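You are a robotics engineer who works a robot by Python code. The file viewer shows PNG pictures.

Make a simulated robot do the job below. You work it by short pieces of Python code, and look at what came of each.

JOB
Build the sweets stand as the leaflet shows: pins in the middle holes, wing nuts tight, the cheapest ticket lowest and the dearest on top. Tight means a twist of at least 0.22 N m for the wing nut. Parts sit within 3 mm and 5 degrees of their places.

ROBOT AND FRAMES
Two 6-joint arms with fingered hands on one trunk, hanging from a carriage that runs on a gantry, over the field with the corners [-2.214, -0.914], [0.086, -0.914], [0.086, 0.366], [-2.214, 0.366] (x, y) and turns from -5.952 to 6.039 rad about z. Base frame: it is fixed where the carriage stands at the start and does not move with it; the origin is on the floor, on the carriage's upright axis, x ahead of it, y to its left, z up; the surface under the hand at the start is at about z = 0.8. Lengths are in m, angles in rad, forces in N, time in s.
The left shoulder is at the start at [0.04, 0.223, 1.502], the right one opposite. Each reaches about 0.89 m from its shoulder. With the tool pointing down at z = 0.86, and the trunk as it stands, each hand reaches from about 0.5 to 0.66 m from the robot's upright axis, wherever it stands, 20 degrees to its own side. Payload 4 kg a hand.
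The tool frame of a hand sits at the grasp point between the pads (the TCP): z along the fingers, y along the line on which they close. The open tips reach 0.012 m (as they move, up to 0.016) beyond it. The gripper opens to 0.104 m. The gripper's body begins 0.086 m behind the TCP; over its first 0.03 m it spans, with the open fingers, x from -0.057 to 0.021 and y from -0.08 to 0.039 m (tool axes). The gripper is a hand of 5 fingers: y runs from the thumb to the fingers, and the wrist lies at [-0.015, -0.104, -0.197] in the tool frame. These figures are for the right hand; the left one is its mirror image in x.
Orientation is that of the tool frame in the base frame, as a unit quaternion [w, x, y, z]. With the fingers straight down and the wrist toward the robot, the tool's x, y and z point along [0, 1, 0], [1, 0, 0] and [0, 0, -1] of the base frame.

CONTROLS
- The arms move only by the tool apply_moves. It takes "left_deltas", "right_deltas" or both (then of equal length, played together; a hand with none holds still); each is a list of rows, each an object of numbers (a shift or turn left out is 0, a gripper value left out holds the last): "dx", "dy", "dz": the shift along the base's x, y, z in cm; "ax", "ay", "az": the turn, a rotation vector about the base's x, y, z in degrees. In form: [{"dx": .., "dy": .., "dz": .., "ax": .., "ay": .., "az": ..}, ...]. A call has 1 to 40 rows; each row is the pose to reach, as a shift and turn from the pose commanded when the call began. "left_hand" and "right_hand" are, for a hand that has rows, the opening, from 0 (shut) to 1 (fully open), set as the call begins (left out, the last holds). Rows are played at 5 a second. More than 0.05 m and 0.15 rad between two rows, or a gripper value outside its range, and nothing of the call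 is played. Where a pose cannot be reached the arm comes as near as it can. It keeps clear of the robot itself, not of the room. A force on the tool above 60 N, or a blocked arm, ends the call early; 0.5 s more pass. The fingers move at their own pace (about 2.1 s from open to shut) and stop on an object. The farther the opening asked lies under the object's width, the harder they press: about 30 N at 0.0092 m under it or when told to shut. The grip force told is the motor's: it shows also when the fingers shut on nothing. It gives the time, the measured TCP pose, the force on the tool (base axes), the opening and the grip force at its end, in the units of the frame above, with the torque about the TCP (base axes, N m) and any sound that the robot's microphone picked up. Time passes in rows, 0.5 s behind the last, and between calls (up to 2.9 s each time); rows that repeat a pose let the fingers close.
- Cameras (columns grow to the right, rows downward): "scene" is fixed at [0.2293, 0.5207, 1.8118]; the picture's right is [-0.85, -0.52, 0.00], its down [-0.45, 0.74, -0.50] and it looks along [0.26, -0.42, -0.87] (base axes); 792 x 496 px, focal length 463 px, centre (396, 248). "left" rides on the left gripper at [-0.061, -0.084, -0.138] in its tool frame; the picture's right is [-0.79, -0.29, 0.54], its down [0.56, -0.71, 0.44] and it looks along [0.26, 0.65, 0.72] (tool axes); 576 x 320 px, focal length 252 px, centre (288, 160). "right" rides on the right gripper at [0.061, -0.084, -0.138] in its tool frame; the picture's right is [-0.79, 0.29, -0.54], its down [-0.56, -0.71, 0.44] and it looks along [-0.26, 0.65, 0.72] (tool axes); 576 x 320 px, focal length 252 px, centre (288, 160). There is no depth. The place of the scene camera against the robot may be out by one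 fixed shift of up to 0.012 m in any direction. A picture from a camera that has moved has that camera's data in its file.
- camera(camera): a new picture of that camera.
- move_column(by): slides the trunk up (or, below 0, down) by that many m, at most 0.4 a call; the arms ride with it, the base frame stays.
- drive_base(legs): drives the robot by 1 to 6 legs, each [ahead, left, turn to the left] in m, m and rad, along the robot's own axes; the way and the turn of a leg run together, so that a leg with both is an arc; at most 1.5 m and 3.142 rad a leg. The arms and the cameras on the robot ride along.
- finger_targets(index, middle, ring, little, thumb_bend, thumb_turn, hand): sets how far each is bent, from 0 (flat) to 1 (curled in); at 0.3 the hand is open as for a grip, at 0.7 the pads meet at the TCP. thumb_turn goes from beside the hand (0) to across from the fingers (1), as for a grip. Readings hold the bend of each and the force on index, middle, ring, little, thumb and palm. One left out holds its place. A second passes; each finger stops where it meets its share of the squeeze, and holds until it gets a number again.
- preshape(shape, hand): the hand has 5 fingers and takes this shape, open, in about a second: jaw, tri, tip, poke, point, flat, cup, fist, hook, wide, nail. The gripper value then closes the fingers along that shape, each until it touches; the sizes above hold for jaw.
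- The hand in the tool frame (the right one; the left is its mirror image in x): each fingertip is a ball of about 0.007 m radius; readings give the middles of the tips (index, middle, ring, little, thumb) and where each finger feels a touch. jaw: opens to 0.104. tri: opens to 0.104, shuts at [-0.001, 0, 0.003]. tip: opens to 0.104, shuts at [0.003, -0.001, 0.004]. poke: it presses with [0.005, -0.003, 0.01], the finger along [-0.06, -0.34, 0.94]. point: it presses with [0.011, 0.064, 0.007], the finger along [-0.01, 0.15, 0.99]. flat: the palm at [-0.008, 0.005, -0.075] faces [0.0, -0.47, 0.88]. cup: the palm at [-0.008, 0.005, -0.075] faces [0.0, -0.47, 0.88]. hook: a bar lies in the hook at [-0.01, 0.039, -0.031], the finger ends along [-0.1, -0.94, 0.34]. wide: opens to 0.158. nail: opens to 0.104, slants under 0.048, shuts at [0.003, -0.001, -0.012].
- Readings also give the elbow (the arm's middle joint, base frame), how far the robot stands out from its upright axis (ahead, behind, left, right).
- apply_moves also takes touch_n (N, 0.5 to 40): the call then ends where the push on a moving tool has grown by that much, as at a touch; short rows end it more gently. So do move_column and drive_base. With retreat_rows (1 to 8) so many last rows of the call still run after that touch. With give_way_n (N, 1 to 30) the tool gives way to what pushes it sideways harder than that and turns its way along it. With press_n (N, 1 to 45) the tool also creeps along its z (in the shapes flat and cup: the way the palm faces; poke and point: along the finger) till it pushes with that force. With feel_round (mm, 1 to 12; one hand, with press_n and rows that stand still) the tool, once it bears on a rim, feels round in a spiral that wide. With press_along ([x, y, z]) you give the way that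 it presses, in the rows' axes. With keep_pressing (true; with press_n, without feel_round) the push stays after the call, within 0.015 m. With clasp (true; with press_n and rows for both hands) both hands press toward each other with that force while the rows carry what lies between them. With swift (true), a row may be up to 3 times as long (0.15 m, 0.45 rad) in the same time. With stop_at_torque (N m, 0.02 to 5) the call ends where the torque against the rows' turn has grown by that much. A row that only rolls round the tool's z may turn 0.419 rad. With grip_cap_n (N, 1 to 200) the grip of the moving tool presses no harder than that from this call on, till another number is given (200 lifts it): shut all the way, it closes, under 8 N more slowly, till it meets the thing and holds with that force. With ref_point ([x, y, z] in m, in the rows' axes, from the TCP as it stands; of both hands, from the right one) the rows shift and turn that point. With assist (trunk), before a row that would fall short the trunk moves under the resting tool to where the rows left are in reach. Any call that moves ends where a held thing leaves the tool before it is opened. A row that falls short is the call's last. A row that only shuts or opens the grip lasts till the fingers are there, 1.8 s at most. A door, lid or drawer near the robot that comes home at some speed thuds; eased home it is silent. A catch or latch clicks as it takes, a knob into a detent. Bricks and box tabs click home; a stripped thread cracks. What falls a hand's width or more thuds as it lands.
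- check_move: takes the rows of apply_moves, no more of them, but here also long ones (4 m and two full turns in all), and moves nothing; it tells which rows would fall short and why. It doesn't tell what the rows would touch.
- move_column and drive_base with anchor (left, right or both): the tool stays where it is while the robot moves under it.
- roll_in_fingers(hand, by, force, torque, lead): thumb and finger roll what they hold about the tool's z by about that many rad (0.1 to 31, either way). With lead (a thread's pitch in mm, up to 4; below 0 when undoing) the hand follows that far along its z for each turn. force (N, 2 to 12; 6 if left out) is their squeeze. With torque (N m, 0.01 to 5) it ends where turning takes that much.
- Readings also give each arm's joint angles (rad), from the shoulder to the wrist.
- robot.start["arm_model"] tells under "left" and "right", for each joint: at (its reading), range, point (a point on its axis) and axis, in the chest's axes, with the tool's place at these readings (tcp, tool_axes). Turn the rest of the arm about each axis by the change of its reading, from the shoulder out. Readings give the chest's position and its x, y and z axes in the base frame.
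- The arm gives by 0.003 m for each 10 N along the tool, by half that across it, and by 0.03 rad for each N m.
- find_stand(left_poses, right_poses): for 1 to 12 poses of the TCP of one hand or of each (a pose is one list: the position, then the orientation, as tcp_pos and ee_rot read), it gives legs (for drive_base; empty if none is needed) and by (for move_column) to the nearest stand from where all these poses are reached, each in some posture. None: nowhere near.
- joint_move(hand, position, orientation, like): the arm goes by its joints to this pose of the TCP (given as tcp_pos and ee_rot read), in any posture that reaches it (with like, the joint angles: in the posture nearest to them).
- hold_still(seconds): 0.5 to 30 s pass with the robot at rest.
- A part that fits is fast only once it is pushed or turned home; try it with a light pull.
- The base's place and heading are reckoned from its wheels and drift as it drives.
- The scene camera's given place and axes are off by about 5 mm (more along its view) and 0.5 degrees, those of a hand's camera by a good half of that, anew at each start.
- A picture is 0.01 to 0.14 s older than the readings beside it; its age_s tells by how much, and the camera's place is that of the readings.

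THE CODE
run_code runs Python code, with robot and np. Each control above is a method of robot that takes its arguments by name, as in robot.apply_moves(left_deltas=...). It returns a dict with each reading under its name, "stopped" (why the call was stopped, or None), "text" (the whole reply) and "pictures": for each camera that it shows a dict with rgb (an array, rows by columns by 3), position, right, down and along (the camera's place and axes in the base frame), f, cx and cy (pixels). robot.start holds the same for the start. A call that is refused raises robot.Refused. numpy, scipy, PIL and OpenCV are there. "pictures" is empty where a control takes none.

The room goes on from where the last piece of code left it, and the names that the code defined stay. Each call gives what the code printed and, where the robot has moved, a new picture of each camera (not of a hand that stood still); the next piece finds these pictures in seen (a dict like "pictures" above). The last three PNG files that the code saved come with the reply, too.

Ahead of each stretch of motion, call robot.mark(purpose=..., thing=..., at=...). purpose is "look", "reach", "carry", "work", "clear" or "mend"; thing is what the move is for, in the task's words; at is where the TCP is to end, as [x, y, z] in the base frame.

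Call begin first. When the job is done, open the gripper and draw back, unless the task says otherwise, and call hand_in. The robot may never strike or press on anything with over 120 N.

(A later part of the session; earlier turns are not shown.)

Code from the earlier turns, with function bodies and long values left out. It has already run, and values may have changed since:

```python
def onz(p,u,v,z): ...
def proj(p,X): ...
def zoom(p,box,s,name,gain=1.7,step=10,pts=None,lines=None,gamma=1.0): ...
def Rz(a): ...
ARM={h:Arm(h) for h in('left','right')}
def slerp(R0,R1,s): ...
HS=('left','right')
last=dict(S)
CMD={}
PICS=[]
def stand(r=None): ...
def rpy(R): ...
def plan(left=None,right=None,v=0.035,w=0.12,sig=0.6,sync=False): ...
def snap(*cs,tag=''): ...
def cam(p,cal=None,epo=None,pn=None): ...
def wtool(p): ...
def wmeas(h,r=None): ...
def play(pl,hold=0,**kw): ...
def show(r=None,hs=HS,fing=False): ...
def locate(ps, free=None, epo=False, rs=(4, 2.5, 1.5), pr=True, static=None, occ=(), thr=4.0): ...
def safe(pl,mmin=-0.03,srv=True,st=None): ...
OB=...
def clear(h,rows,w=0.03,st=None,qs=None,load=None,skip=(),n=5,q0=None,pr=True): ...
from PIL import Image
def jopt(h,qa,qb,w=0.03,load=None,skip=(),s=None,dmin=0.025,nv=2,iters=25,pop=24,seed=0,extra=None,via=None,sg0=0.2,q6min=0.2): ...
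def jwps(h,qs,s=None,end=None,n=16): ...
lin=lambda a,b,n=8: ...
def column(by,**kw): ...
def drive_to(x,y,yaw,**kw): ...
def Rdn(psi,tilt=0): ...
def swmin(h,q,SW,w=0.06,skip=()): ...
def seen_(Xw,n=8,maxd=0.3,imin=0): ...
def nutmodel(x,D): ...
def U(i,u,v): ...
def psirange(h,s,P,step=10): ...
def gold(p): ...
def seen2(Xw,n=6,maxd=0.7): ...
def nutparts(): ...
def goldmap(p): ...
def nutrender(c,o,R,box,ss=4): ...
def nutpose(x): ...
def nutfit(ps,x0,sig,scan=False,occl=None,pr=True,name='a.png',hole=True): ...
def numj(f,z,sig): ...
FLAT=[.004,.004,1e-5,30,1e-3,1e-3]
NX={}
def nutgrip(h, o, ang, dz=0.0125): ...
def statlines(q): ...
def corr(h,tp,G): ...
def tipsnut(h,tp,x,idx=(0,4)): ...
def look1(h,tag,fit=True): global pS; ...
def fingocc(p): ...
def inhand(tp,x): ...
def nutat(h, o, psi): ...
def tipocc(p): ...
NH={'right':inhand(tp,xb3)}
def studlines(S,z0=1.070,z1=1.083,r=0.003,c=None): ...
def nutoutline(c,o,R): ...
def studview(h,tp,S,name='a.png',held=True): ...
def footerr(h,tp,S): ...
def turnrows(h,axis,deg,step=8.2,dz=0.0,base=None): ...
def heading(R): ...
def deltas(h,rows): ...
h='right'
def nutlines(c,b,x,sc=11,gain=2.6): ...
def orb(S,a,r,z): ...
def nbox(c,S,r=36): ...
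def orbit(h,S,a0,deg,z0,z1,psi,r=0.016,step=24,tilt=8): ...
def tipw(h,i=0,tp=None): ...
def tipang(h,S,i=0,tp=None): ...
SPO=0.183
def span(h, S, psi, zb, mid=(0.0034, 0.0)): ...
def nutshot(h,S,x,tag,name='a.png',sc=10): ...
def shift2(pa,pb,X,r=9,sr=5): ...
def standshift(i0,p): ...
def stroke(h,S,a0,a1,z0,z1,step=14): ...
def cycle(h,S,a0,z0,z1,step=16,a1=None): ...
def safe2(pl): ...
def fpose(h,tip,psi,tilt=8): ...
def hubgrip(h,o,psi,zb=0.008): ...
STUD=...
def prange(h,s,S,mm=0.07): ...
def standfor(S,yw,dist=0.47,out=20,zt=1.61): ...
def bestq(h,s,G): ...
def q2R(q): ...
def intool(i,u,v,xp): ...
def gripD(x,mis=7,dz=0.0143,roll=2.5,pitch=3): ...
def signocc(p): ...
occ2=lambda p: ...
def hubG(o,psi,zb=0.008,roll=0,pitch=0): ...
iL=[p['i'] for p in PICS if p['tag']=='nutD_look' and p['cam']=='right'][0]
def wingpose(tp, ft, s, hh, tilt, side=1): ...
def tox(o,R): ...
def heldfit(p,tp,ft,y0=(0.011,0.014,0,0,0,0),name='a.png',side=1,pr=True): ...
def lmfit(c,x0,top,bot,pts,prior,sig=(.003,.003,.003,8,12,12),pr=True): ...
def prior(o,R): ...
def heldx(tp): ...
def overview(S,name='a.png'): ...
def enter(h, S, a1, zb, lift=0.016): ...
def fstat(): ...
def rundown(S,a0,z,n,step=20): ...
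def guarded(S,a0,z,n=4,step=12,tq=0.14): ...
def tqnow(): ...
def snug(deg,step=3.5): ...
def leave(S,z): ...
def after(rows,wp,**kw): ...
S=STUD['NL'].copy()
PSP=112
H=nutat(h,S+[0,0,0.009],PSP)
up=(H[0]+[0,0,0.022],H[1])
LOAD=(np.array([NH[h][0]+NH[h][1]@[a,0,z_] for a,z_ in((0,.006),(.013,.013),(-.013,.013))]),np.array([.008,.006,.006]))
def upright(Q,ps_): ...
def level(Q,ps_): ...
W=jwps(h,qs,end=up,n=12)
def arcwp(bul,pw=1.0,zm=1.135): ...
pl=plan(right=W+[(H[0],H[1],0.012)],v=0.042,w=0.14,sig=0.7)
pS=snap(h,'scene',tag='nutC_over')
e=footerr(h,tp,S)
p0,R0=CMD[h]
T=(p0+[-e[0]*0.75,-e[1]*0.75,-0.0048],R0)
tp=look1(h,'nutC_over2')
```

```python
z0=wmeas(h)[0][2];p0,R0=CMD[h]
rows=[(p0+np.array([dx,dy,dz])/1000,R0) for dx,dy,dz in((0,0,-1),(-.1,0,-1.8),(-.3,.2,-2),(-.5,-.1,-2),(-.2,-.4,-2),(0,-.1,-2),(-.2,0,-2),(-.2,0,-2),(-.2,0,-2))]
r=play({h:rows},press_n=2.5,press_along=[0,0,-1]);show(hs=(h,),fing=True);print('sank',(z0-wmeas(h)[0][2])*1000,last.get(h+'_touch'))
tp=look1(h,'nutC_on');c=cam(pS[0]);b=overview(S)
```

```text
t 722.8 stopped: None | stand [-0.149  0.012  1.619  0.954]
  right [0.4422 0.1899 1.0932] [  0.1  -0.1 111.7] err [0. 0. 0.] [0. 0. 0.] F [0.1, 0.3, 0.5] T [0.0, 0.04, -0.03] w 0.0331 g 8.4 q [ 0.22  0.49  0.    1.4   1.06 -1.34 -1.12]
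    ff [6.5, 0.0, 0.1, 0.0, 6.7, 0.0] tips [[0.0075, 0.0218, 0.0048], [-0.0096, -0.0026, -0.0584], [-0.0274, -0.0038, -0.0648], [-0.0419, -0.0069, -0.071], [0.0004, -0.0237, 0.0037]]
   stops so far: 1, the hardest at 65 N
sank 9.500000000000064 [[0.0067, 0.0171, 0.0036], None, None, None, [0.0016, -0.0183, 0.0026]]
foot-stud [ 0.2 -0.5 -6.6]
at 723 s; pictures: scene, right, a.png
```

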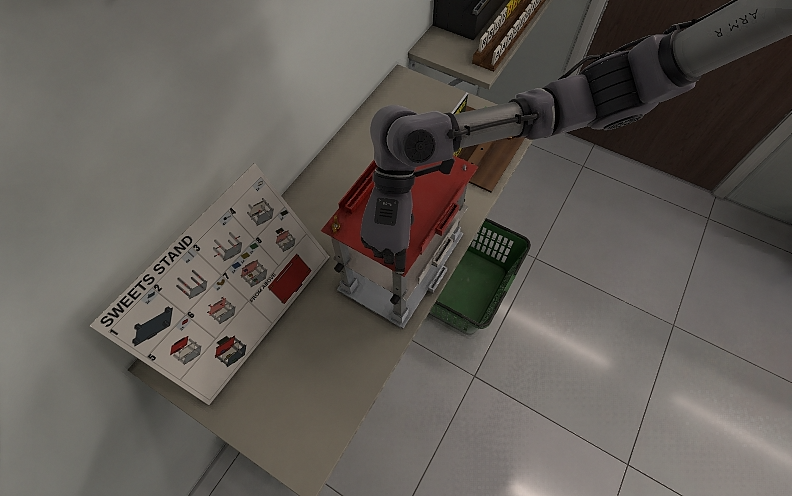

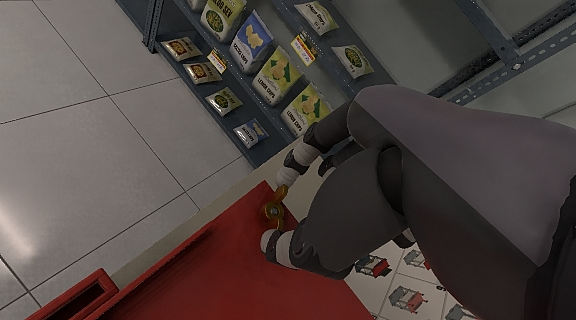

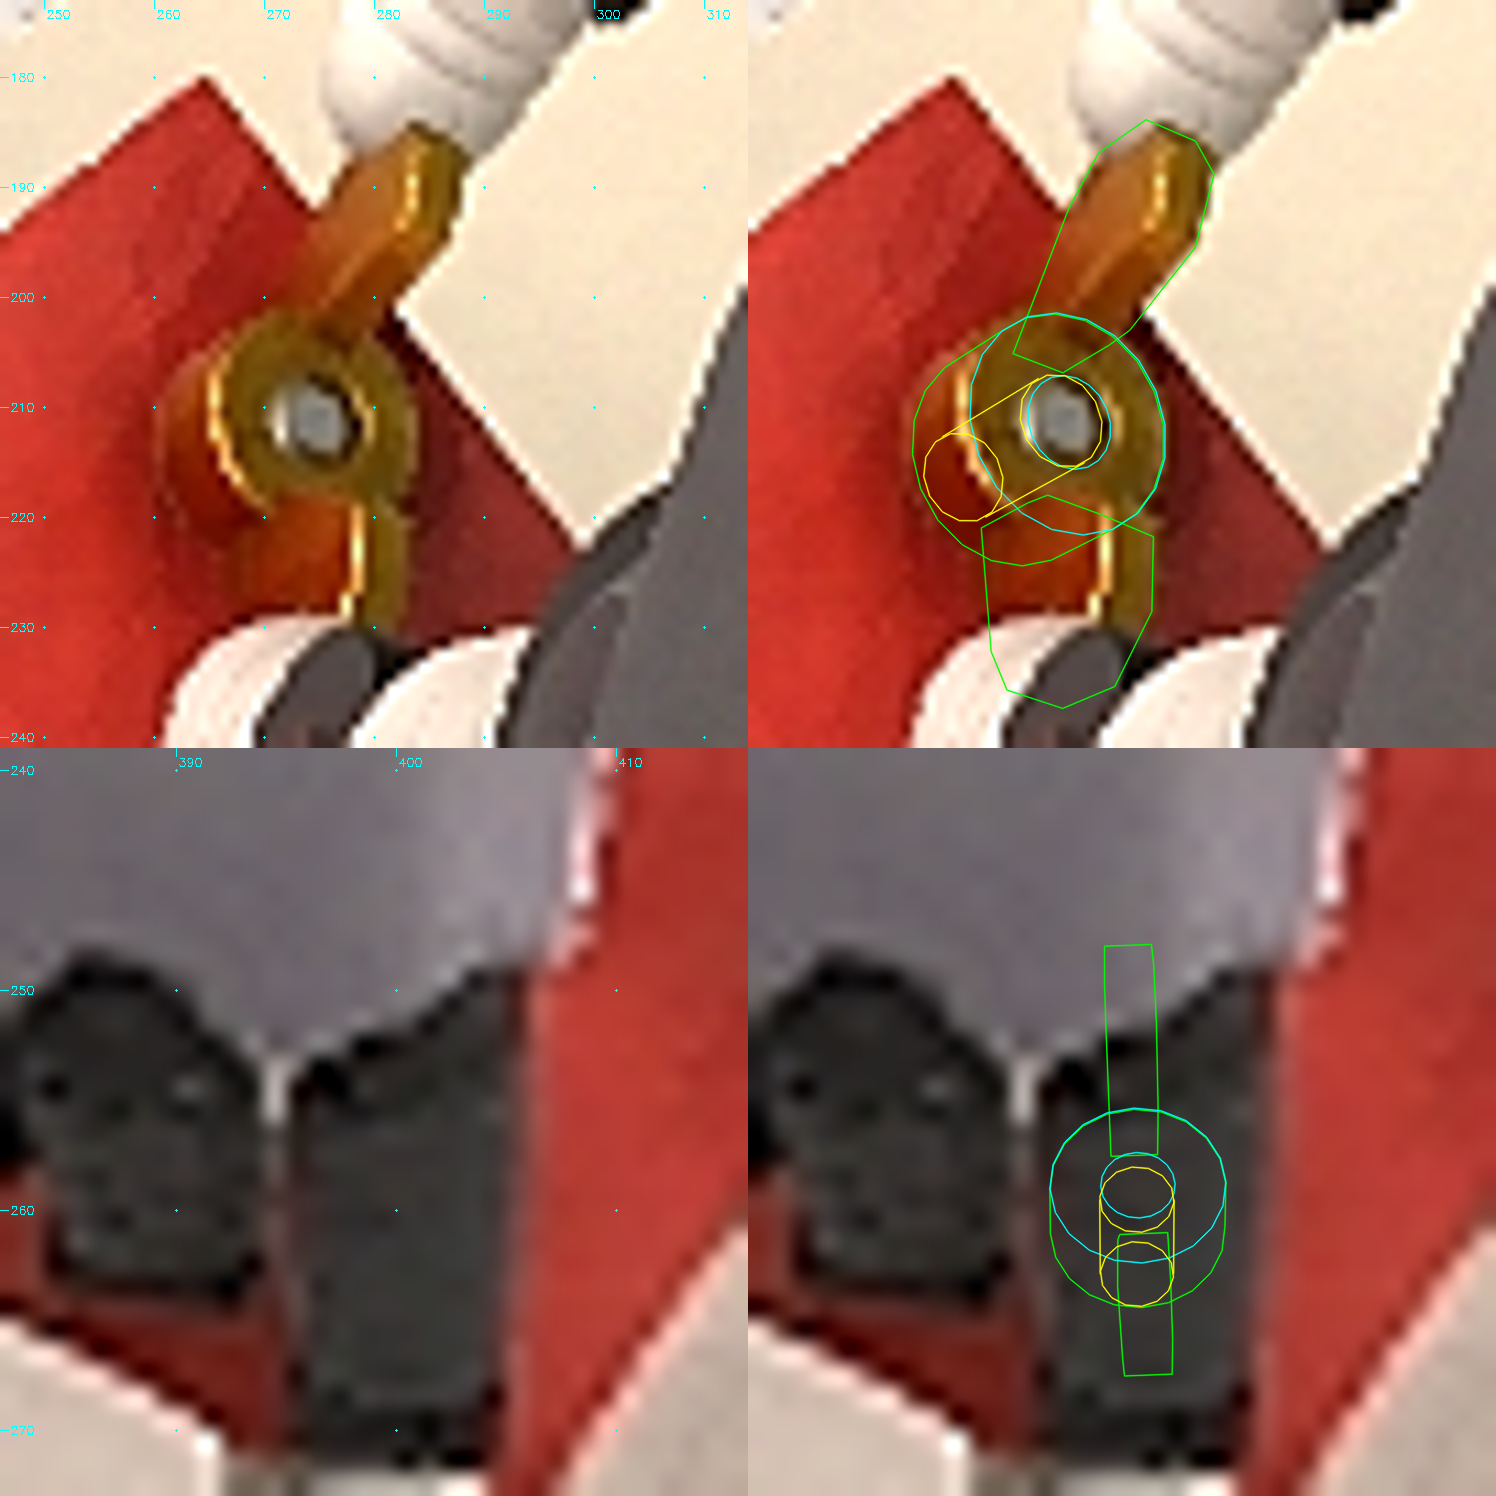

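```python
p0,R0=CMD[h];ax=p0+R0@NH[h][0];rows=[CMD[h]]+turnrows(h,ax,-50,8.4);safe({h:rows});z0=wmeas(h)[0][2]
robot.mark(purpose='work',thing='wing nut',at=list(rows[-1][0]))
r=play({h:rows},press_n=2.5,press_along=[0,0,-1],stop_at_torque=0.15);show(hs=(h,),fing=True);print('sank',(z0-wmeas(h)[0][2])*1000,last.get(h+'_touch'))
tp,c,b=nutshot(h,S,(1.075,heading(wmeas(h)[1])+14),'nutC_t1');print((tp[0]-CMD[h][0])*1000)
```

```text
right 7 rows m 0.56 |q6| 1.01 dq 0.17 end [ 0.    0.36  0.    1.66  0.43 -1.01 -0.11]
t 724.6 stopped: None | stand [-0.149  0.012  1.619  0.954]
  right [0.4415 0.1867 1.0915] [ 0.4  0.1 62. ] err [0. 0. 0.] [0. 0. 0.] F [-0.3, 0.1, 3.7] T [-0.05, 0.01, 0.04] w 0.0331 g 8.5 q [-0.    0.37  0.    1.66  0.45 -1.01 -0.12]
    ff [7.0, 0.1, 0.0, 0.1, 6.9, 0.1] tips [[0.0075, 0.0218, 0.0048], [-0.0096, -0.0026, -0.0584], [-0.0274, -0.0038, -0.0648], [-0.0419, -0.0069, -0.071], [-0.0007, -0.0234, 0.0022]]
   stops so far: 1, the hardest at 65 N
sank 1.7000000000000348 [[0.0061, 0.0164, 0.0042], None, None, None, [0.0006, -0.0184, 0.0032]]
index [74.2 22.6  3.7] thumb [-109.4   23.3    6.4] [[0.0061, 0.0164, 0.0042], None, None, None, [0.0006, -0.0184, 0.0032]]
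[0.3262 0.8716 0.0323]
at 725 s; pictures: scene, right, a.png
```

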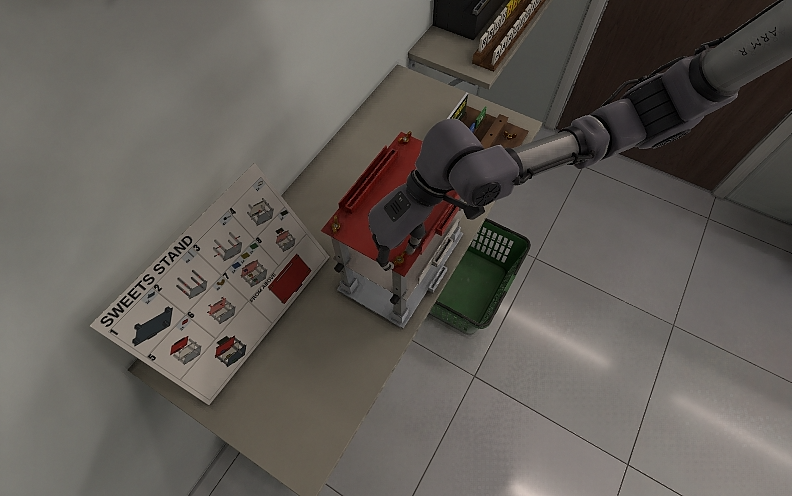

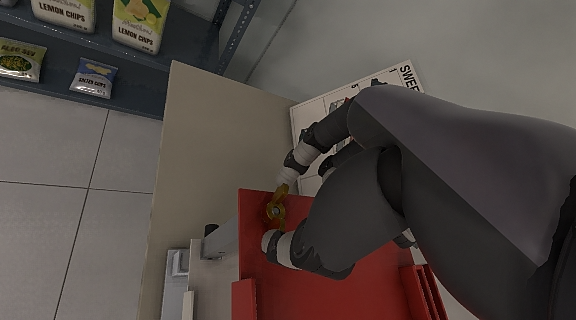

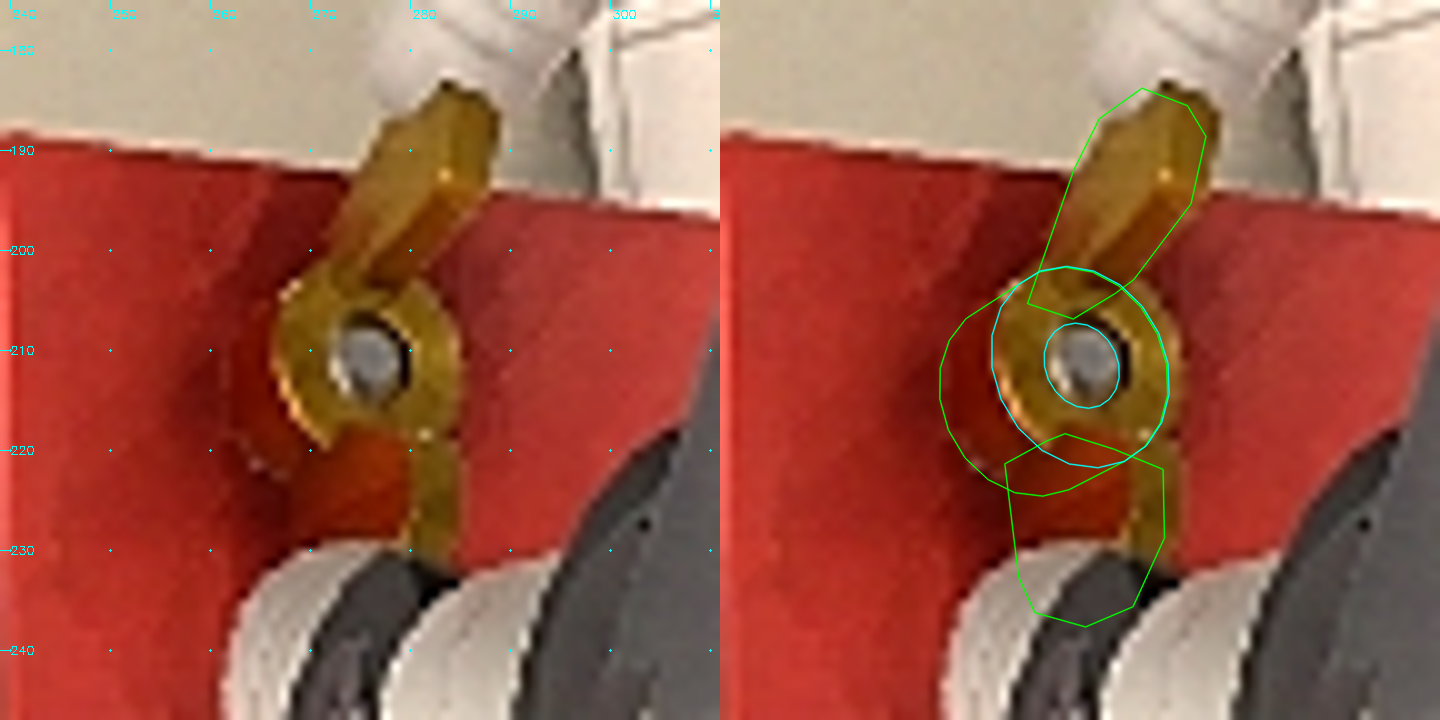

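```python
SB=S+[0.0,-0.0004,0];z=1.0868;A0=-62
rows=[CMD[h]]+[span(h,SB,a,z+dz) for a,dz in((68,0.001),(87,0.0005),(106,0),(124,0))];safe2({h:rows});clear(h,rows,w=0.044,skip=('post-11',))
r=play({h:rows},right_hand=0.42);print(r['stopped'],fstat())
if not r['stopped']:
    rows=[span(h,SB,124,z),span(h,SB,118,z)]+stroke(h,SB,118,A0,z,z-0.0005,18);z-=0.0005;safe2({h:rows})
    r=play({h:rows},right_hand=SPO,stop_at_torque=0.13);print(r['stopped'],fstat());show(hs=(h,),fing=True)
    tp,c,b=nutshot(h,S,(1.0745,heading(wmeas(h)[1])-23),'nutC_s0')
```

```text
clear right redTl-hand24 7mm@0; redT-hand0 10mm@4; redTh-hand25 53mm@1; nutFL-hand21 78mm@0; post11-hand21 88mm@0
None ff 0.0 0.0 Tz -0.01 w 0.0437
None ff 1.0 1.4 Tz 0.01 w 0.0191
t 731.4 stopped: None | stand [-0.149  0.012  1.619  0.954]
  right [0.4365 0.1854 1.0886] [ -0.1  -0.1 -62. ] err [ 0.3 -1.2 -1.4] [-0.1  0.1  0. ] F [0.3, 0.6, 0.1] T [0.0, 0.01, 0.01] w 0.0191 g 0.0 q [ 0.41  0.    0.    1.05 -0.58 -1.75  2.01]
    ff [1.0, 0.0, 0.0, 0.1, 1.4, 0.1] tips [[0.0074, 0.0149, 0.0049], [-0.0107, -0.0038, -0.0473], [-0.0256, -0.007, -0.0562], [-0.0414, -0.0101, -0.0609], [-0.0001, -0.0184, 0.0029]]
   stops so far: 1, the hardest at 65 N
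index [-41.5  14.8   0.9] thumb [124.9  19.6   2.9] [[0.001, 0.0141, 0.0046], None, None, None, [0.0068, -0.0142, 0.0036]]
at 731 s; pictures: scene, right, a.png
```

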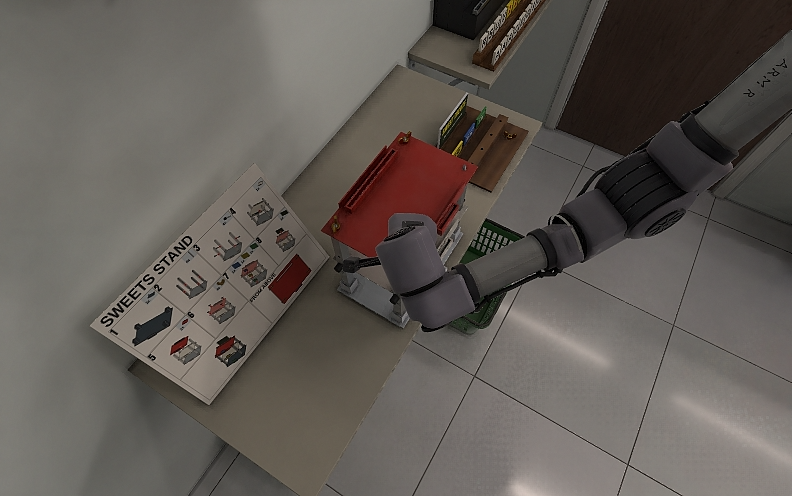

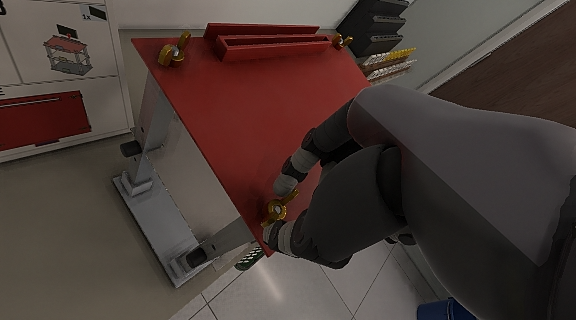

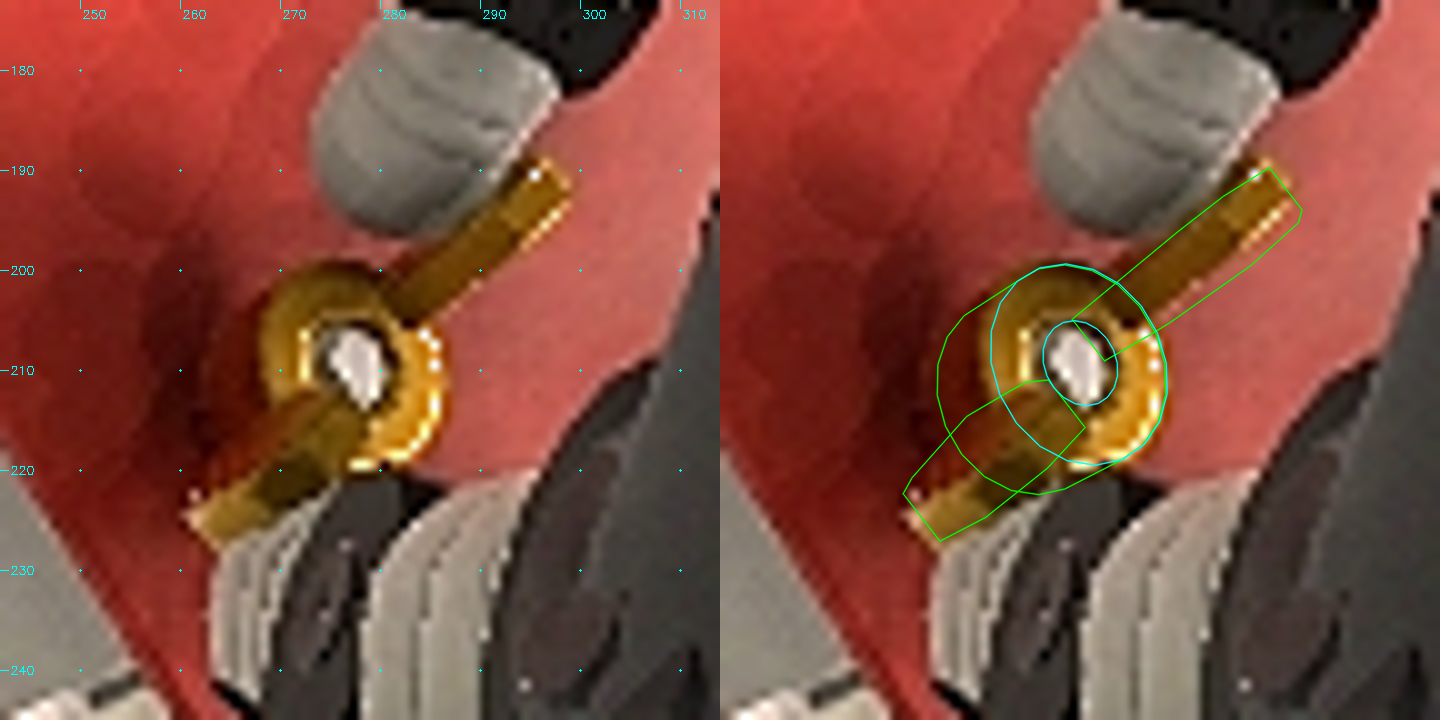

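```python
CMD[h]=(CMD[h][0]+[0.0002,-0.0005,-0.001],CMD[h][1])
z=rundown(SB,A0,z,6)
if not last['stopped'] and max(last[h+'_finger forces'])<3:z=guarded(SB,A0,z)
show(hs=(h,),fing=True);print(tqnow())
tp,c,b=nutshot(h,S,(1.070,heading(wmeas(h)[1])-18),'nutC_s2');standshift(372,pS[1])
```

```text
0 736.7 None ff 0.6 1.5 Tz 0.02 w 0.0185
1 742.1 None ff 2.9 1.9 Tz 0.02 w 0.0183
2 747.4 None ff 1.0 1.2 Tz 0.05 w 0.0205
3 752.7 None ff 0.7 1.9 Tz 0.04 w 0.0178
4 757.9 None ff 1.3 1.1 Tz 0.05 w 0.0198
5 763.1 None ff 2.0 0.5 Tz 0.00 w 0.0193
0 769.9 None ff 1.9 2.1 Tz 0.07 w 0.0186 psi -62.0
1 774.9 stopped in row 7 (right hand): the torque grew by the amount asked; the commanded pose is now the measured one ff 4.6 4.3 Tz 0.12 w 0.0207 psi 71.1
t 774.9 stopped: stopped in row 7 (right hand): the torque grew by the amount asked; the commanded pose is now the measured one | stand [-0.149  0.012  1.619  0.954]
  right [0.4435 0.1898 1.0867] [-0.1  0.1 71.1] err [0. 0. 0.] [0. 0. 0.] F [-0.2, -0.6, 1.4] T [-0.01, 0.01, 0.12] w 0.0207 g 0.1 q [ 0.02  0.4   0.    1.62  0.59 -1.02 -0.32]
    ff [4.6, 0.1, 0.0, 0.1, 4.3, 0.0] tips [[0.0068, 0.0162, 0.0036], [-0.0104, -0.0035, -0.047], [-0.0256, -0.0072, -0.0547], [-0.0416, -0.0095, -0.0615], [-0.0001, -0.0179, 0.0036]]
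   stops so far: 1, the hardest at 65 N | stopped in row 7 (right hand): the torque grew by the amount asked; the commanded pose is now the measured one
(0.14017499999999997, 0.12)
index [79.1 18.3 -0.2] thumb [-93.5  16.6  -0.1] [[0.002, 0.0143, 0.0042], None, None, None, [0.0055, -0.0183, 0.0021]]
base NL [-0.1 -0. ]  base FL [ 0.2 -0.1]  base hold [-0.1  0.4]  top NL [-0.6  0. ]  top FL [ 0.4 -1.5]  top NR [ 6.9 13. ]  leaflet [-0.1 -0. ]
at 775 s; pictures: scene, right, a.png
```

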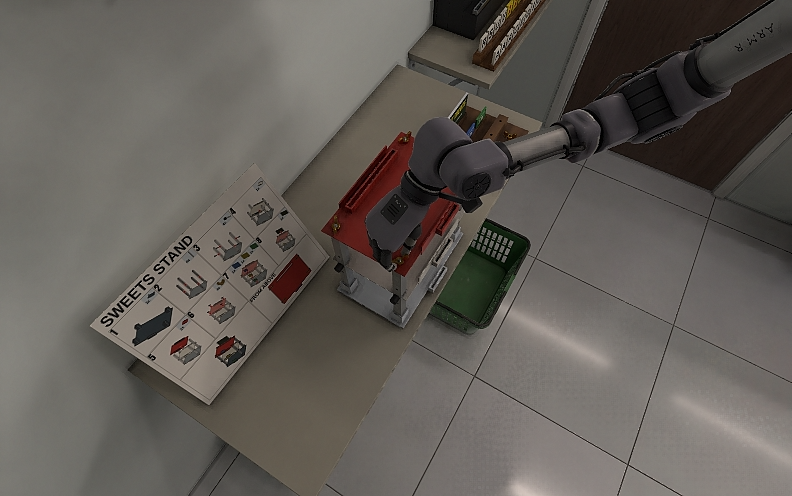

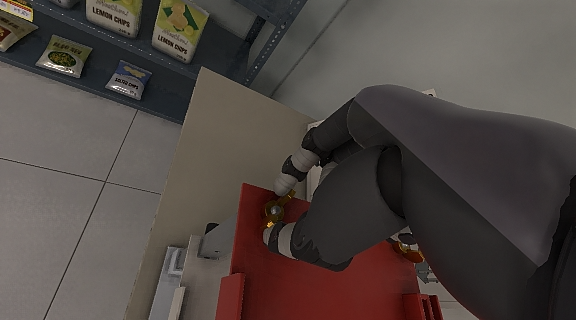

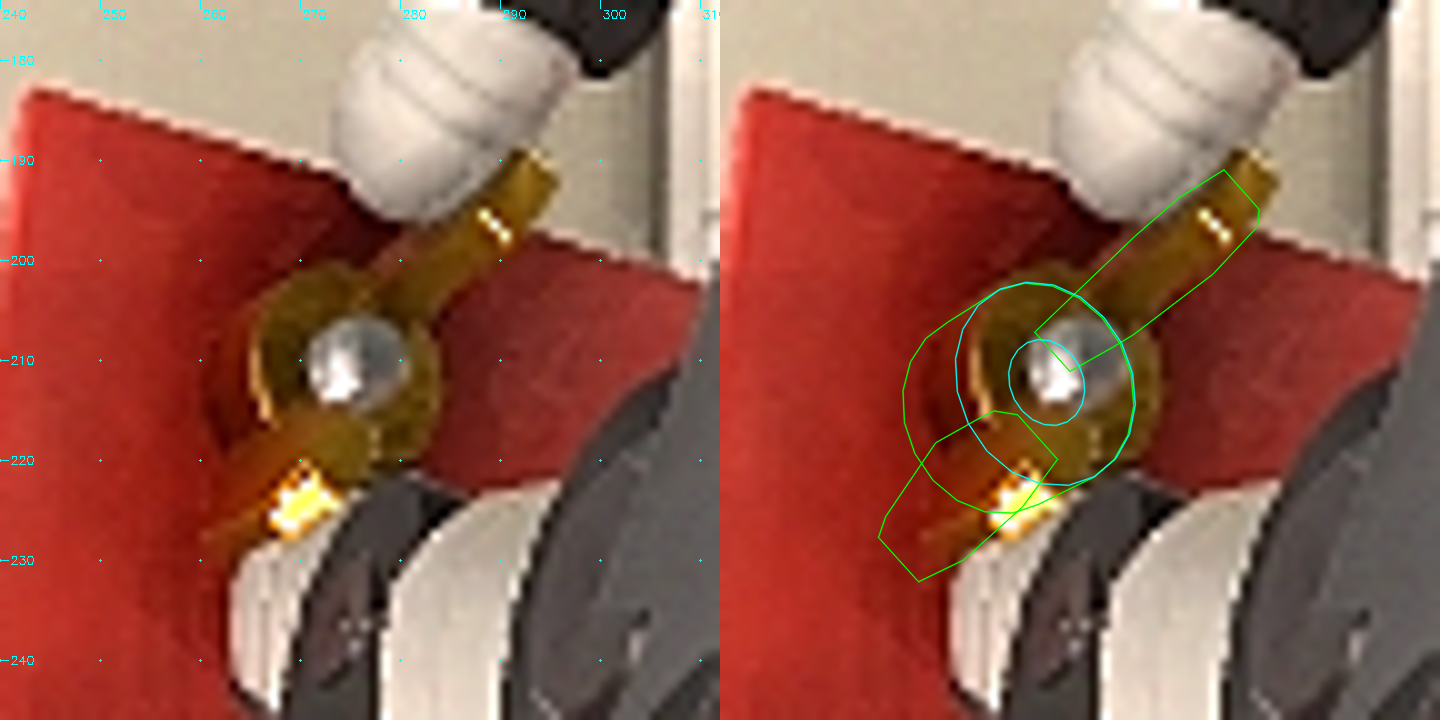

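```python
r=snug(16)
if min(tqnow())<0.29 and not r['stopped']:r=snug(min(8,(0.33-np.mean(tqnow()))/0.011))
pS=snap(h,'scene',tag='nutC_tight');standshift(372,pS[1]);OB['nutNL']=([S[0],S[1],1.08],[0.019,0.019,0.0095],np.eye(3))
ims=[]
for i in(iL,141,164):
    c_=cam(PICS[i]);X=NX['A'][:3]+[0.008,0,0.009]
    u=proj(c_,X);print(i,u)
    if 35<u[0]<540 and 35<u[1]<285:ims.append(nutlines(c_,nbox(c_,X,35),NX['A'],sc=7))
for p in PICS:
    if p['cam']!='scene' and p['tag'] in('pin4hover','pin4low','pin3grip','nutD_high'):
        c_=cam(p);u=proj(c_,X)
        if 35<u[0]<540 and 35<u[1]<285:ims.append(nutlines(c_,nbox(c_,X,35),NX['A'],sc=7));print(p['i'],p['tag'])
Image.fromarray(np.hstack(ims[:4])).save('a.png')
```

```text
16 None ff 9.1 9.2 Tz 0.33 w 0.0192 psi 55.7 tq 0.29 0.33 [-0.3, -0.9, -2.2]
1.8988636363636369 None ff 9.5 10.5 Tz 0.34 w 0.0173 psi 53.8 tq 0.32 0.34 [-0.9, -3.1, 0.2]
base NL [-0.1  0.1]  base FL [0.3 0. ]  base hold [-0.1  0.4]  top NL [ 0.2 -0.8]  top FL [ 0.4 -1.5]  top NR [-19.5  12.1]  leaflet [-0.1 -0. ]
394 [311.6761 194.8847]
141 [348.1789 482.717 ]
164 [ 52.3819 311.7156]
388 nutD_high
at 777 s; pictures: scene, right, a.png
```

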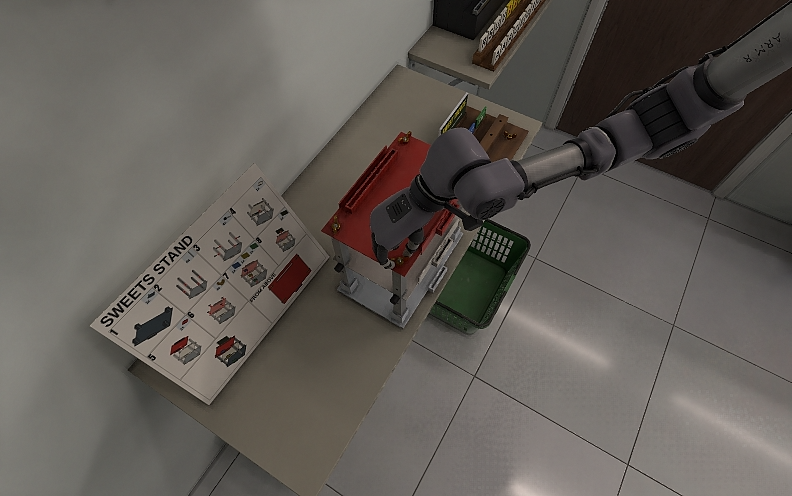

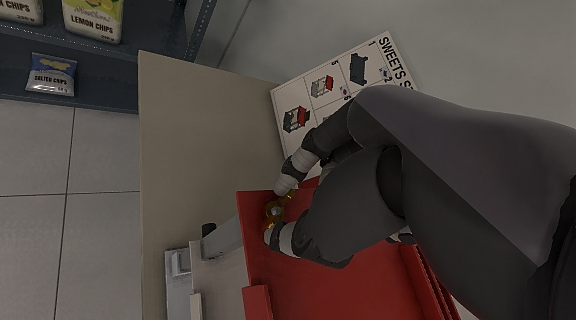

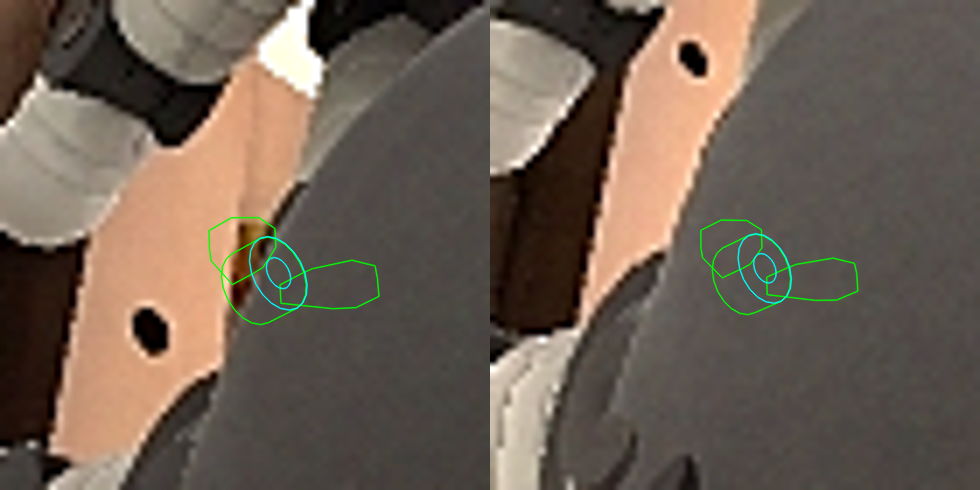

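```python
def winggrip(x,psi,s_=0.012,zb=0.0135,pitch=4):
    # pinch the flat of the wing on the little-finger side, the hub toward the camera
    w=np.radians(psi+25.7-90);return hubG(np.array([x[0]+s_*np.cos(w),x[1]+s_*np.sin(w),x[2]]),psi,zb,0,pitch)
G=winggrip(NX['A'],-100);print(G[0]);s0=stand()
for xs,ys,yw in((s0[0],s0[1],31),(-0.16,0.01,32),(-0.165,0.0,33)):
    s=np.array([xs,ys,1.619,np.radians(yw)]);o=[]
    for zt in(1.40,1.42,1.44):
        o.append([None if q is None else (round(ARM[h].margin(q),2),round(q[3],2)) for q in(bestq(h,np.array([xs,ys,zt,s[3]]),(G[0]+[0,0,d],G[1])) for d in(0,0.03))])
    print(xs,ys,yw,prange(h,s,STUD['NR']),o)
s=np.array([-0.16,0.01,1.43,np.radians(32)]);clear(h,[G],w=0.02,st=list(s),qs=[bestq(h,s,G)]);
```

```text
[ 0.4321 -0.4376  0.825 ]
-0.1493 0.0114 31 (-99, 141, np.float64(0.2)) [[(np.float64(0.51), np.float64(1.01)), (np.float64(0.41), np.float64(1.16))], [(np.float64(0.59), np.float64(0.89)), (np.float64(0.48), np.float64(1.06))], [(np.float64(0.45), np.float64(0.75)), (np.float64(0.55), np.float64(0.95))]]
-0.16 0.01 32 (-98, 142, np.float64(0.21)) [[(np.float64(0.53), np.float64(0.96)), (np.float64(0.43), np.float64(1.12))], [(np.float64(0.54), np.float64(0.84)), (np.float64(0.49), np.float64(1.02))], [(np.float64(0.39), np.float64(0.69)), (np.float64(0.57), np.float64(0.91))]]
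-0.165 0.0 33 (-97, 143, np.float64(0.21)) [[(np.float64(0.52), np.float64(0.97)), (np.float64(0.42), np.float64(1.13))], [(np.float64(0.55), np.float64(0.85)), (np.float64(0.48), np.float64(1.02))], [(np.float64(0.39), np.float64(0.69)), (np.float64(0.56), np.float64(0.91))]]
  clear right tray-hand24 5mm@0; table-hand24 12mm@0; rack-hand25 27mm@0; tickets-hand27 85mm@0; sign-hand40 85mm@0
at 777 s; pictures: none, as the robot has not moved
```

```python
robot.mark(purpose='clear',thing='wing nut',at=list(S+[0,0,0.045]))
rows=leave(SB,z);rows+=[(rows[-1][0]+[0,-0.002,0.013],Rz(-3)@rows[-1][1]),(rows[-1][0]+[0,-0.005,0.021],Rz(-10)@rows[-1][1])];safe({h:rows})
r=play({h:rows});print(r['stopped'],fstat())
s2=np.array([s0[0],s0[1],s0[2],np.radians(31)]);print([round(swmin(k,last[k+'_joint angles'],lin(stand(),s2,9),0.02),3) for k in HS])
robot.mark(purpose='reach',thing='wing nut',at=list(G[0]))
r=drive_to(s2[0],s2[1],s2[3])
pS=snap(h,'scene',tag='atNR');locate(pS[:1],epo=True,rs=(9,5,2.5,1.5));standshift(372,pS[1]);CMD[h]=wmeas(h)
c=cam(pS[0]);zoom(c,nbox(c,STUD['NR'],30),12,'a.png',step=10,gain=2.4,lines=studlines(STUD['NR'],c=c))
DZ=0.195;H=(G[0]+[0,0,0.022+DZ],G[1]);qb=bestq(h,stand(),H)
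qs=jopt(h,last[h+'_joint angles'],qb,w=0.03,dmin=0.03,extra=level);pl=plan(right=jwps(h,qs,end=H,n=10),v=0.042,w=0.142,sig=0.7);safe(pl);clear(h,pl[h],w=0.03)
print([(np.round(p,2).tolist(),np.round(rpy(R)).tolist()) for p,R in pl[h][::3]])
```

```text
right 6 rows m 0.55 |q6| 0.99 dq 0.16 end [-0.01  0.43  0.    1.76  0.51 -1.08 -0.12]
None ff 0.0 0.0 Tz -0.03 w 0.0181
[np.float64(0.134), np.float64(0.026)]
t 780.5 stopped: None | stand [-0.149  0.012  1.619  0.531]
  left [0.292  0.5909 1.2879] [-14.   47.8 111.1] err [0. 0. 0.] [0. 0. 0.] F [-0.3, 0.3, 0.1] T [-0.01, -0.03, 0.03] w 0.0657 g 0.0 q [ 0.88  0.13  0.    1.04  0.3  -1.77  1.56]
  right [ 0.4598 -0.0767  1.1262] [ 0.2 -0.1 41.2] err [0. 0. 0.] [0. 0. 0.] F [-1.2, -0.9, -0.6] T [0.01, 0.02, -0.02] w 0.0181 g 0.2 q [-0.02  0.44  0.    1.76  0.52 -1.08 -0.12]
   stops so far: 1, the hardest at 65 N
epo [ 0.0021  0.002  -0.0063] r/B:56(0.35) r/S-1-1:27(0.43) r/S-11:16(0.50) r/SHs:26(0.39) r/TT:129(0.21)
base NL [-0.2  0.2]  base FL [ 0.3 -0. ]  base hold [-0.2  0.4]  top NL [ 0.4 -0.7]  top FL [ 1.1 -0.8]  top NR [ 0.2 -1.1]  leaflet [-0. -0.]
  jopt right cost 0.79 len 0.42 rot 2.47 slack 0.007 margin 0.52
  right 21 rows m 0.52 |q6| 1.09 dq 0.16 end [ 0.07  0.61  0.    0.99  0.   -1.48  2.1 ]
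  clear right post-1-1-hand24 37mm@0; redT-hand0 46mm@0; redTl-hand0 67mm@0; nutFR-hand0 78mm@3; post1-1-hand1 91mm@3
[([0.46, -0.08, 1.13], [0.0, -0.0, 41.0]), ([0.47, -0.11, 1.14], [-0.0, 1.0, 23.0]), ([0.48, -0.18, 1.14], [-1.0, 2.0, -1.0]), ([0.5, -0.27, 1.12], [-1.0, 2.0, -26.0]), ([0.5, -0.35, 1.1], [-0.0, 0.0, -50.0]), ([0.47, -0.41, 1.08], [0.0, -1.0, -74.0]), ([0.44, -0.44, 1.05], [0.0, -4.0, -97.0])]
at 780 s; pictures: scene, right, left, a.png
```

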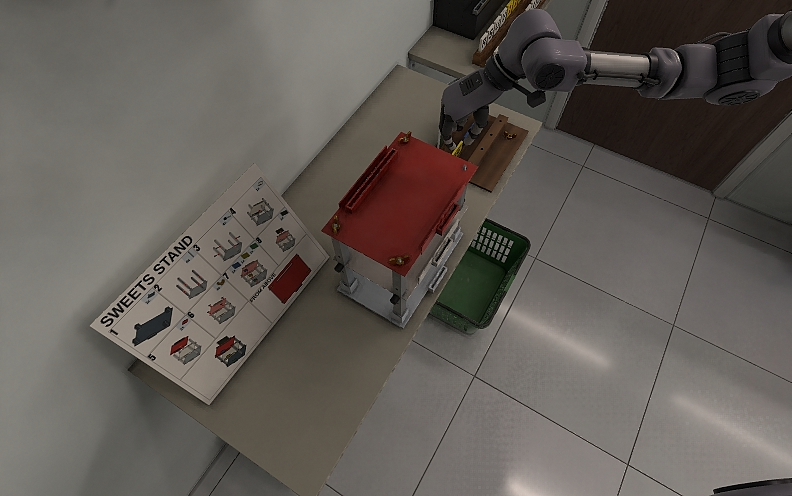

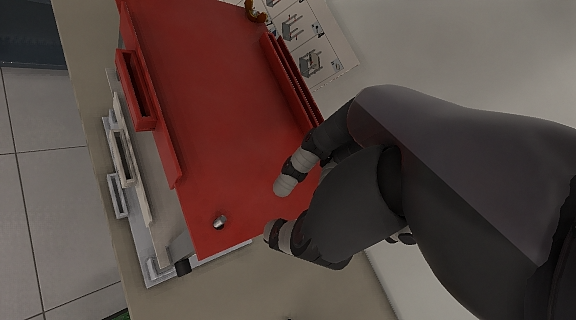

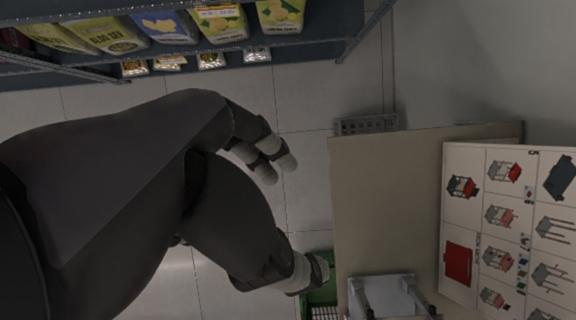

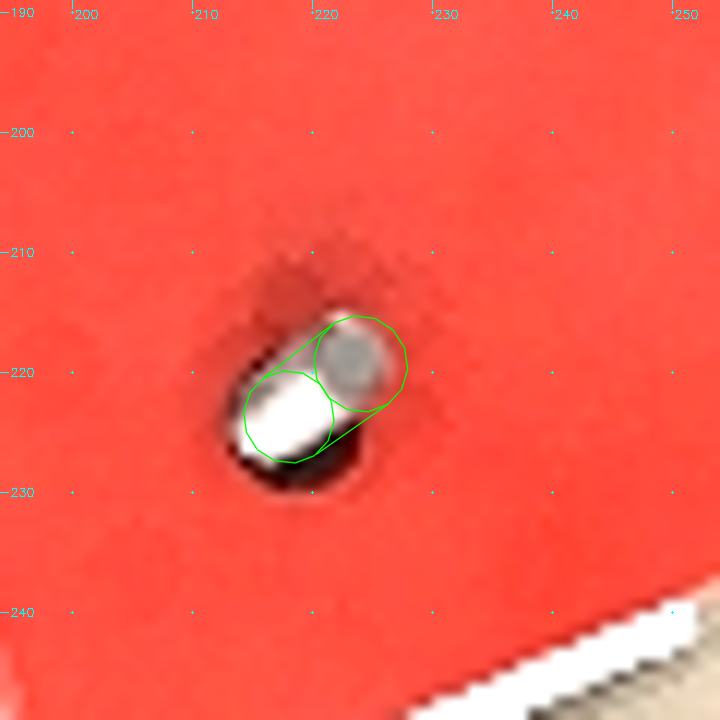

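```python
STUD['NR']=onz(c,223.3,218.8,1.083);print(STUD['NR'])
r=play(pl,right_hand=0.22);show(hs=(h,))
tp=look1(h,'nutA_high');x,_=nutfit(pS[:1],NX['A'],FLAT,occl=tipocc);G=winggrip(x,-100);print((tp[0]-G[0])*1000)
if not r['stopped'] and np.hypot(*(tp[0]-G[0])[:2])<0.012:
    r=column(-0.193);NX['A']=x.copy()
    tp=look1(h,'nutA_hov');x,_=nutfit(pS[:1],NX['A'],FLAT,occl=tipocc);G=winggrip(x,-100);print((tp[0]-G[0])*1000,(tp[0]-wmeas(h)[0])*1000)
    c=cam(pS[0]);b=nbox(c,x[:3]+[0,0,.009],36);Image.fromarray(np.hstack([zoom(c,b,10,None,step=10,gain=2.6),nutlines(c,b,x,sc=10)])).save('a.png')
```

```text
[ 0.4355 -0.0608  1.083 ]
t 785.1 stopped: None | stand [-0.149  0.012  1.619  0.531]
  right [ 0.4311 -0.4355  1.0424] [   0.1   -4.1 -100. ] err [-1.   2.   0.4] [-0.1 -0.1 -0. ] F [0.0, -0.4, 0.0] T [-0.06, 0.0, 0.0] w 0.0219 g 0.1 q [ 0.08  0.61  0.    0.98 -0.   -1.48  2.09]
   stops so far: 1, the hardest at 65 N
nut [ 0.4428 -0.4339  0.808  16.2375 -0.      0.    ] cost 23.6
[  3.2013   1.4632 217.4356]
t 788.0 stopped: None | stand [-0.151  0.013  1.428  0.531]
  left [0.2957 0.5932 1.0967] [-14.   47.8 110.8] err [3.7 2.3 1.8] [-0.  -0.  -0.3] F [-0.2, -0.3, -0.5] T [-0.02, 0.01, 0.02] w 0.0657 g 0.1 q [ 0.88  0.13  0.    1.04  0.3  -1.77  1.56]
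  right [ 0.4314 -0.436   0.8509] [   0.1   -4.1 -100. ] err [-0.7  1.5  1.9] [-0.1 -0.1 -0. ] F [-0.2, 0.3, 0.3] T [-0.03, -0.02, -0.04] w 0.0219 g 0.0 q [ 0.07  0.61  0.    0.98 -0.   -1.48  2.09]
   stops so far: 1, the hardest at 65 N
nut [ 0.4411 -0.4343  0.808  12.8237 -0.      0.    ] cost 37.3
[ 5.2716  1.8335 25.8823] [ 0.1524  0.3244 -0.0674]
at 788 s; pictures: scene, right, left, a.png
```

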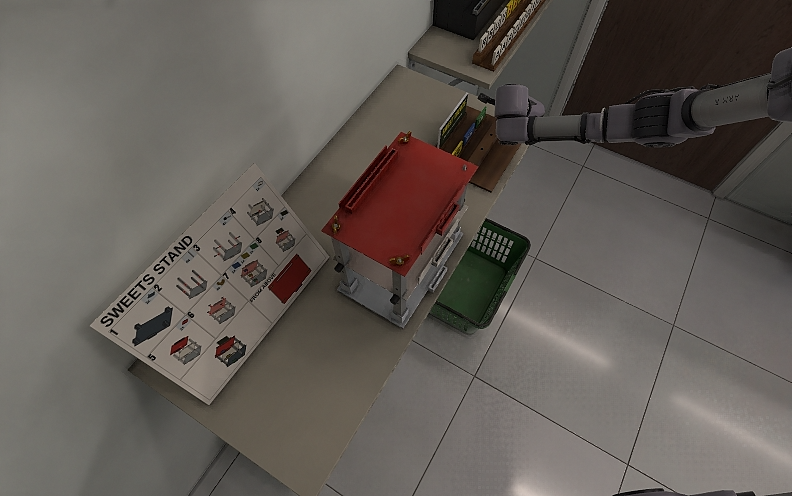

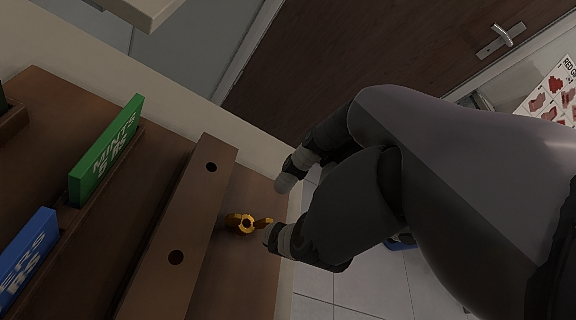

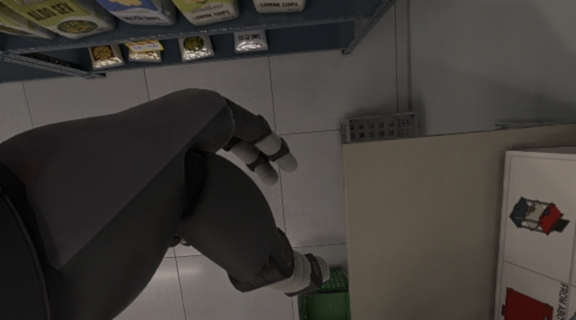

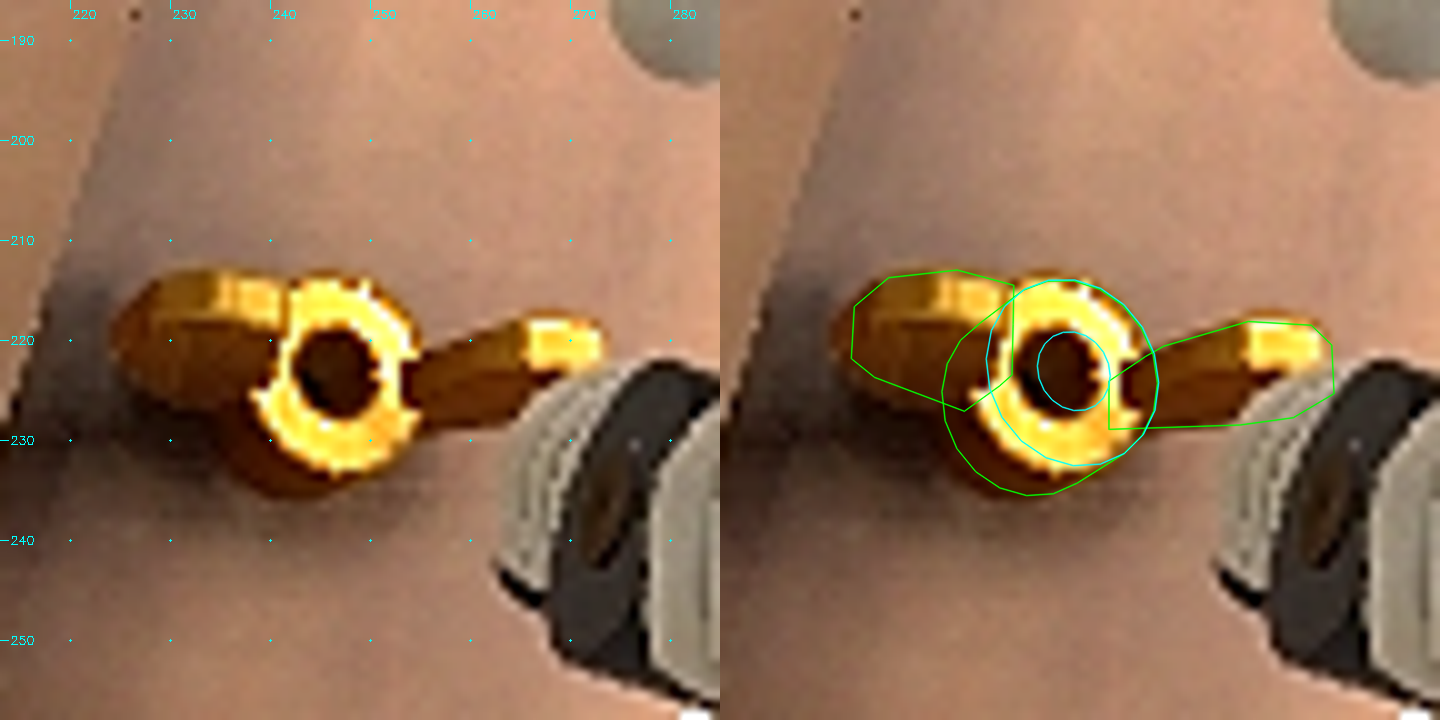

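```python
x[:2]=onz(c,246.8,223.3,0.816)[:2];NX['A']=x.copy();G=winggrip(x,-101.5,0.0125);T=corr(h,tp,G);p0,R0=CMD[h];print((T[0]-p0)*1000);T=(T[0]+[0.0007,0.0004,0.001],T[1])
rows=[(p0+(T[0]-p0)*[a,a,b_],slerp(R0,T[1],a)) for a,b_ in((.5,.2),(.9,.55),(1,.85),(1,1))];safe({h:rows})
r=play({h:rows});show(hs=(h,),fing=True)
tp=look1(h,'nutA_down');c=cam(pS[0]);print(tipsnut(h,tp,x),(tp[0]-wmeas(h)[0])*1000)
b=nbox(c,x[:3]+[-0.005,0,.009],40);Image.fromarray(np.hstack([zoom(c,b,9,None,step=10,gain=2.6),nutlines(c,b,x,sc=9)])).save('a.png')
```

```text
[ -4.6232  -0.959  -25.8823]
  right 4 rows m 0.52 |q6| 1.39 dq 0.05 end [ 0.14  0.57  0.    0.82 -0.04 -1.39  2.11]
t 789.1 stopped: None | stand [-0.151  0.013  1.428  0.531]
  right [ 0.4276 -0.4371  0.8251] [  -0.2   -4.2 -101.4] err [-0.6  1.   1. ] [-0.3  0.3  0.1] F [0.0, 0.3, 0.2] T [-0.02, 0.01, 0.01] w 0.0219 g 0.1 q [ 0.13  0.57  0.    0.83 -0.04 -1.39  2.11]
    ff [0.0, 0.1, 0.1, 0.0, 0.1, 0.1] tips [[0.0072, 0.018, 0.0046], [-0.0104, -0.0035, -0.047], [-0.0256, -0.0072, -0.0547], [-0.0416, -0.0095, -0.0615], [-0.0005, -0.0197, 0.0038]]
   stops so far: 1, the hardest at 65 N
[[-16.6 -18.8  13.3]
 [ -8.2  18.7  11.4]] [-0.709   0.7179 -0.4763]
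at 789 s; pictures: scene, right, a.png
```

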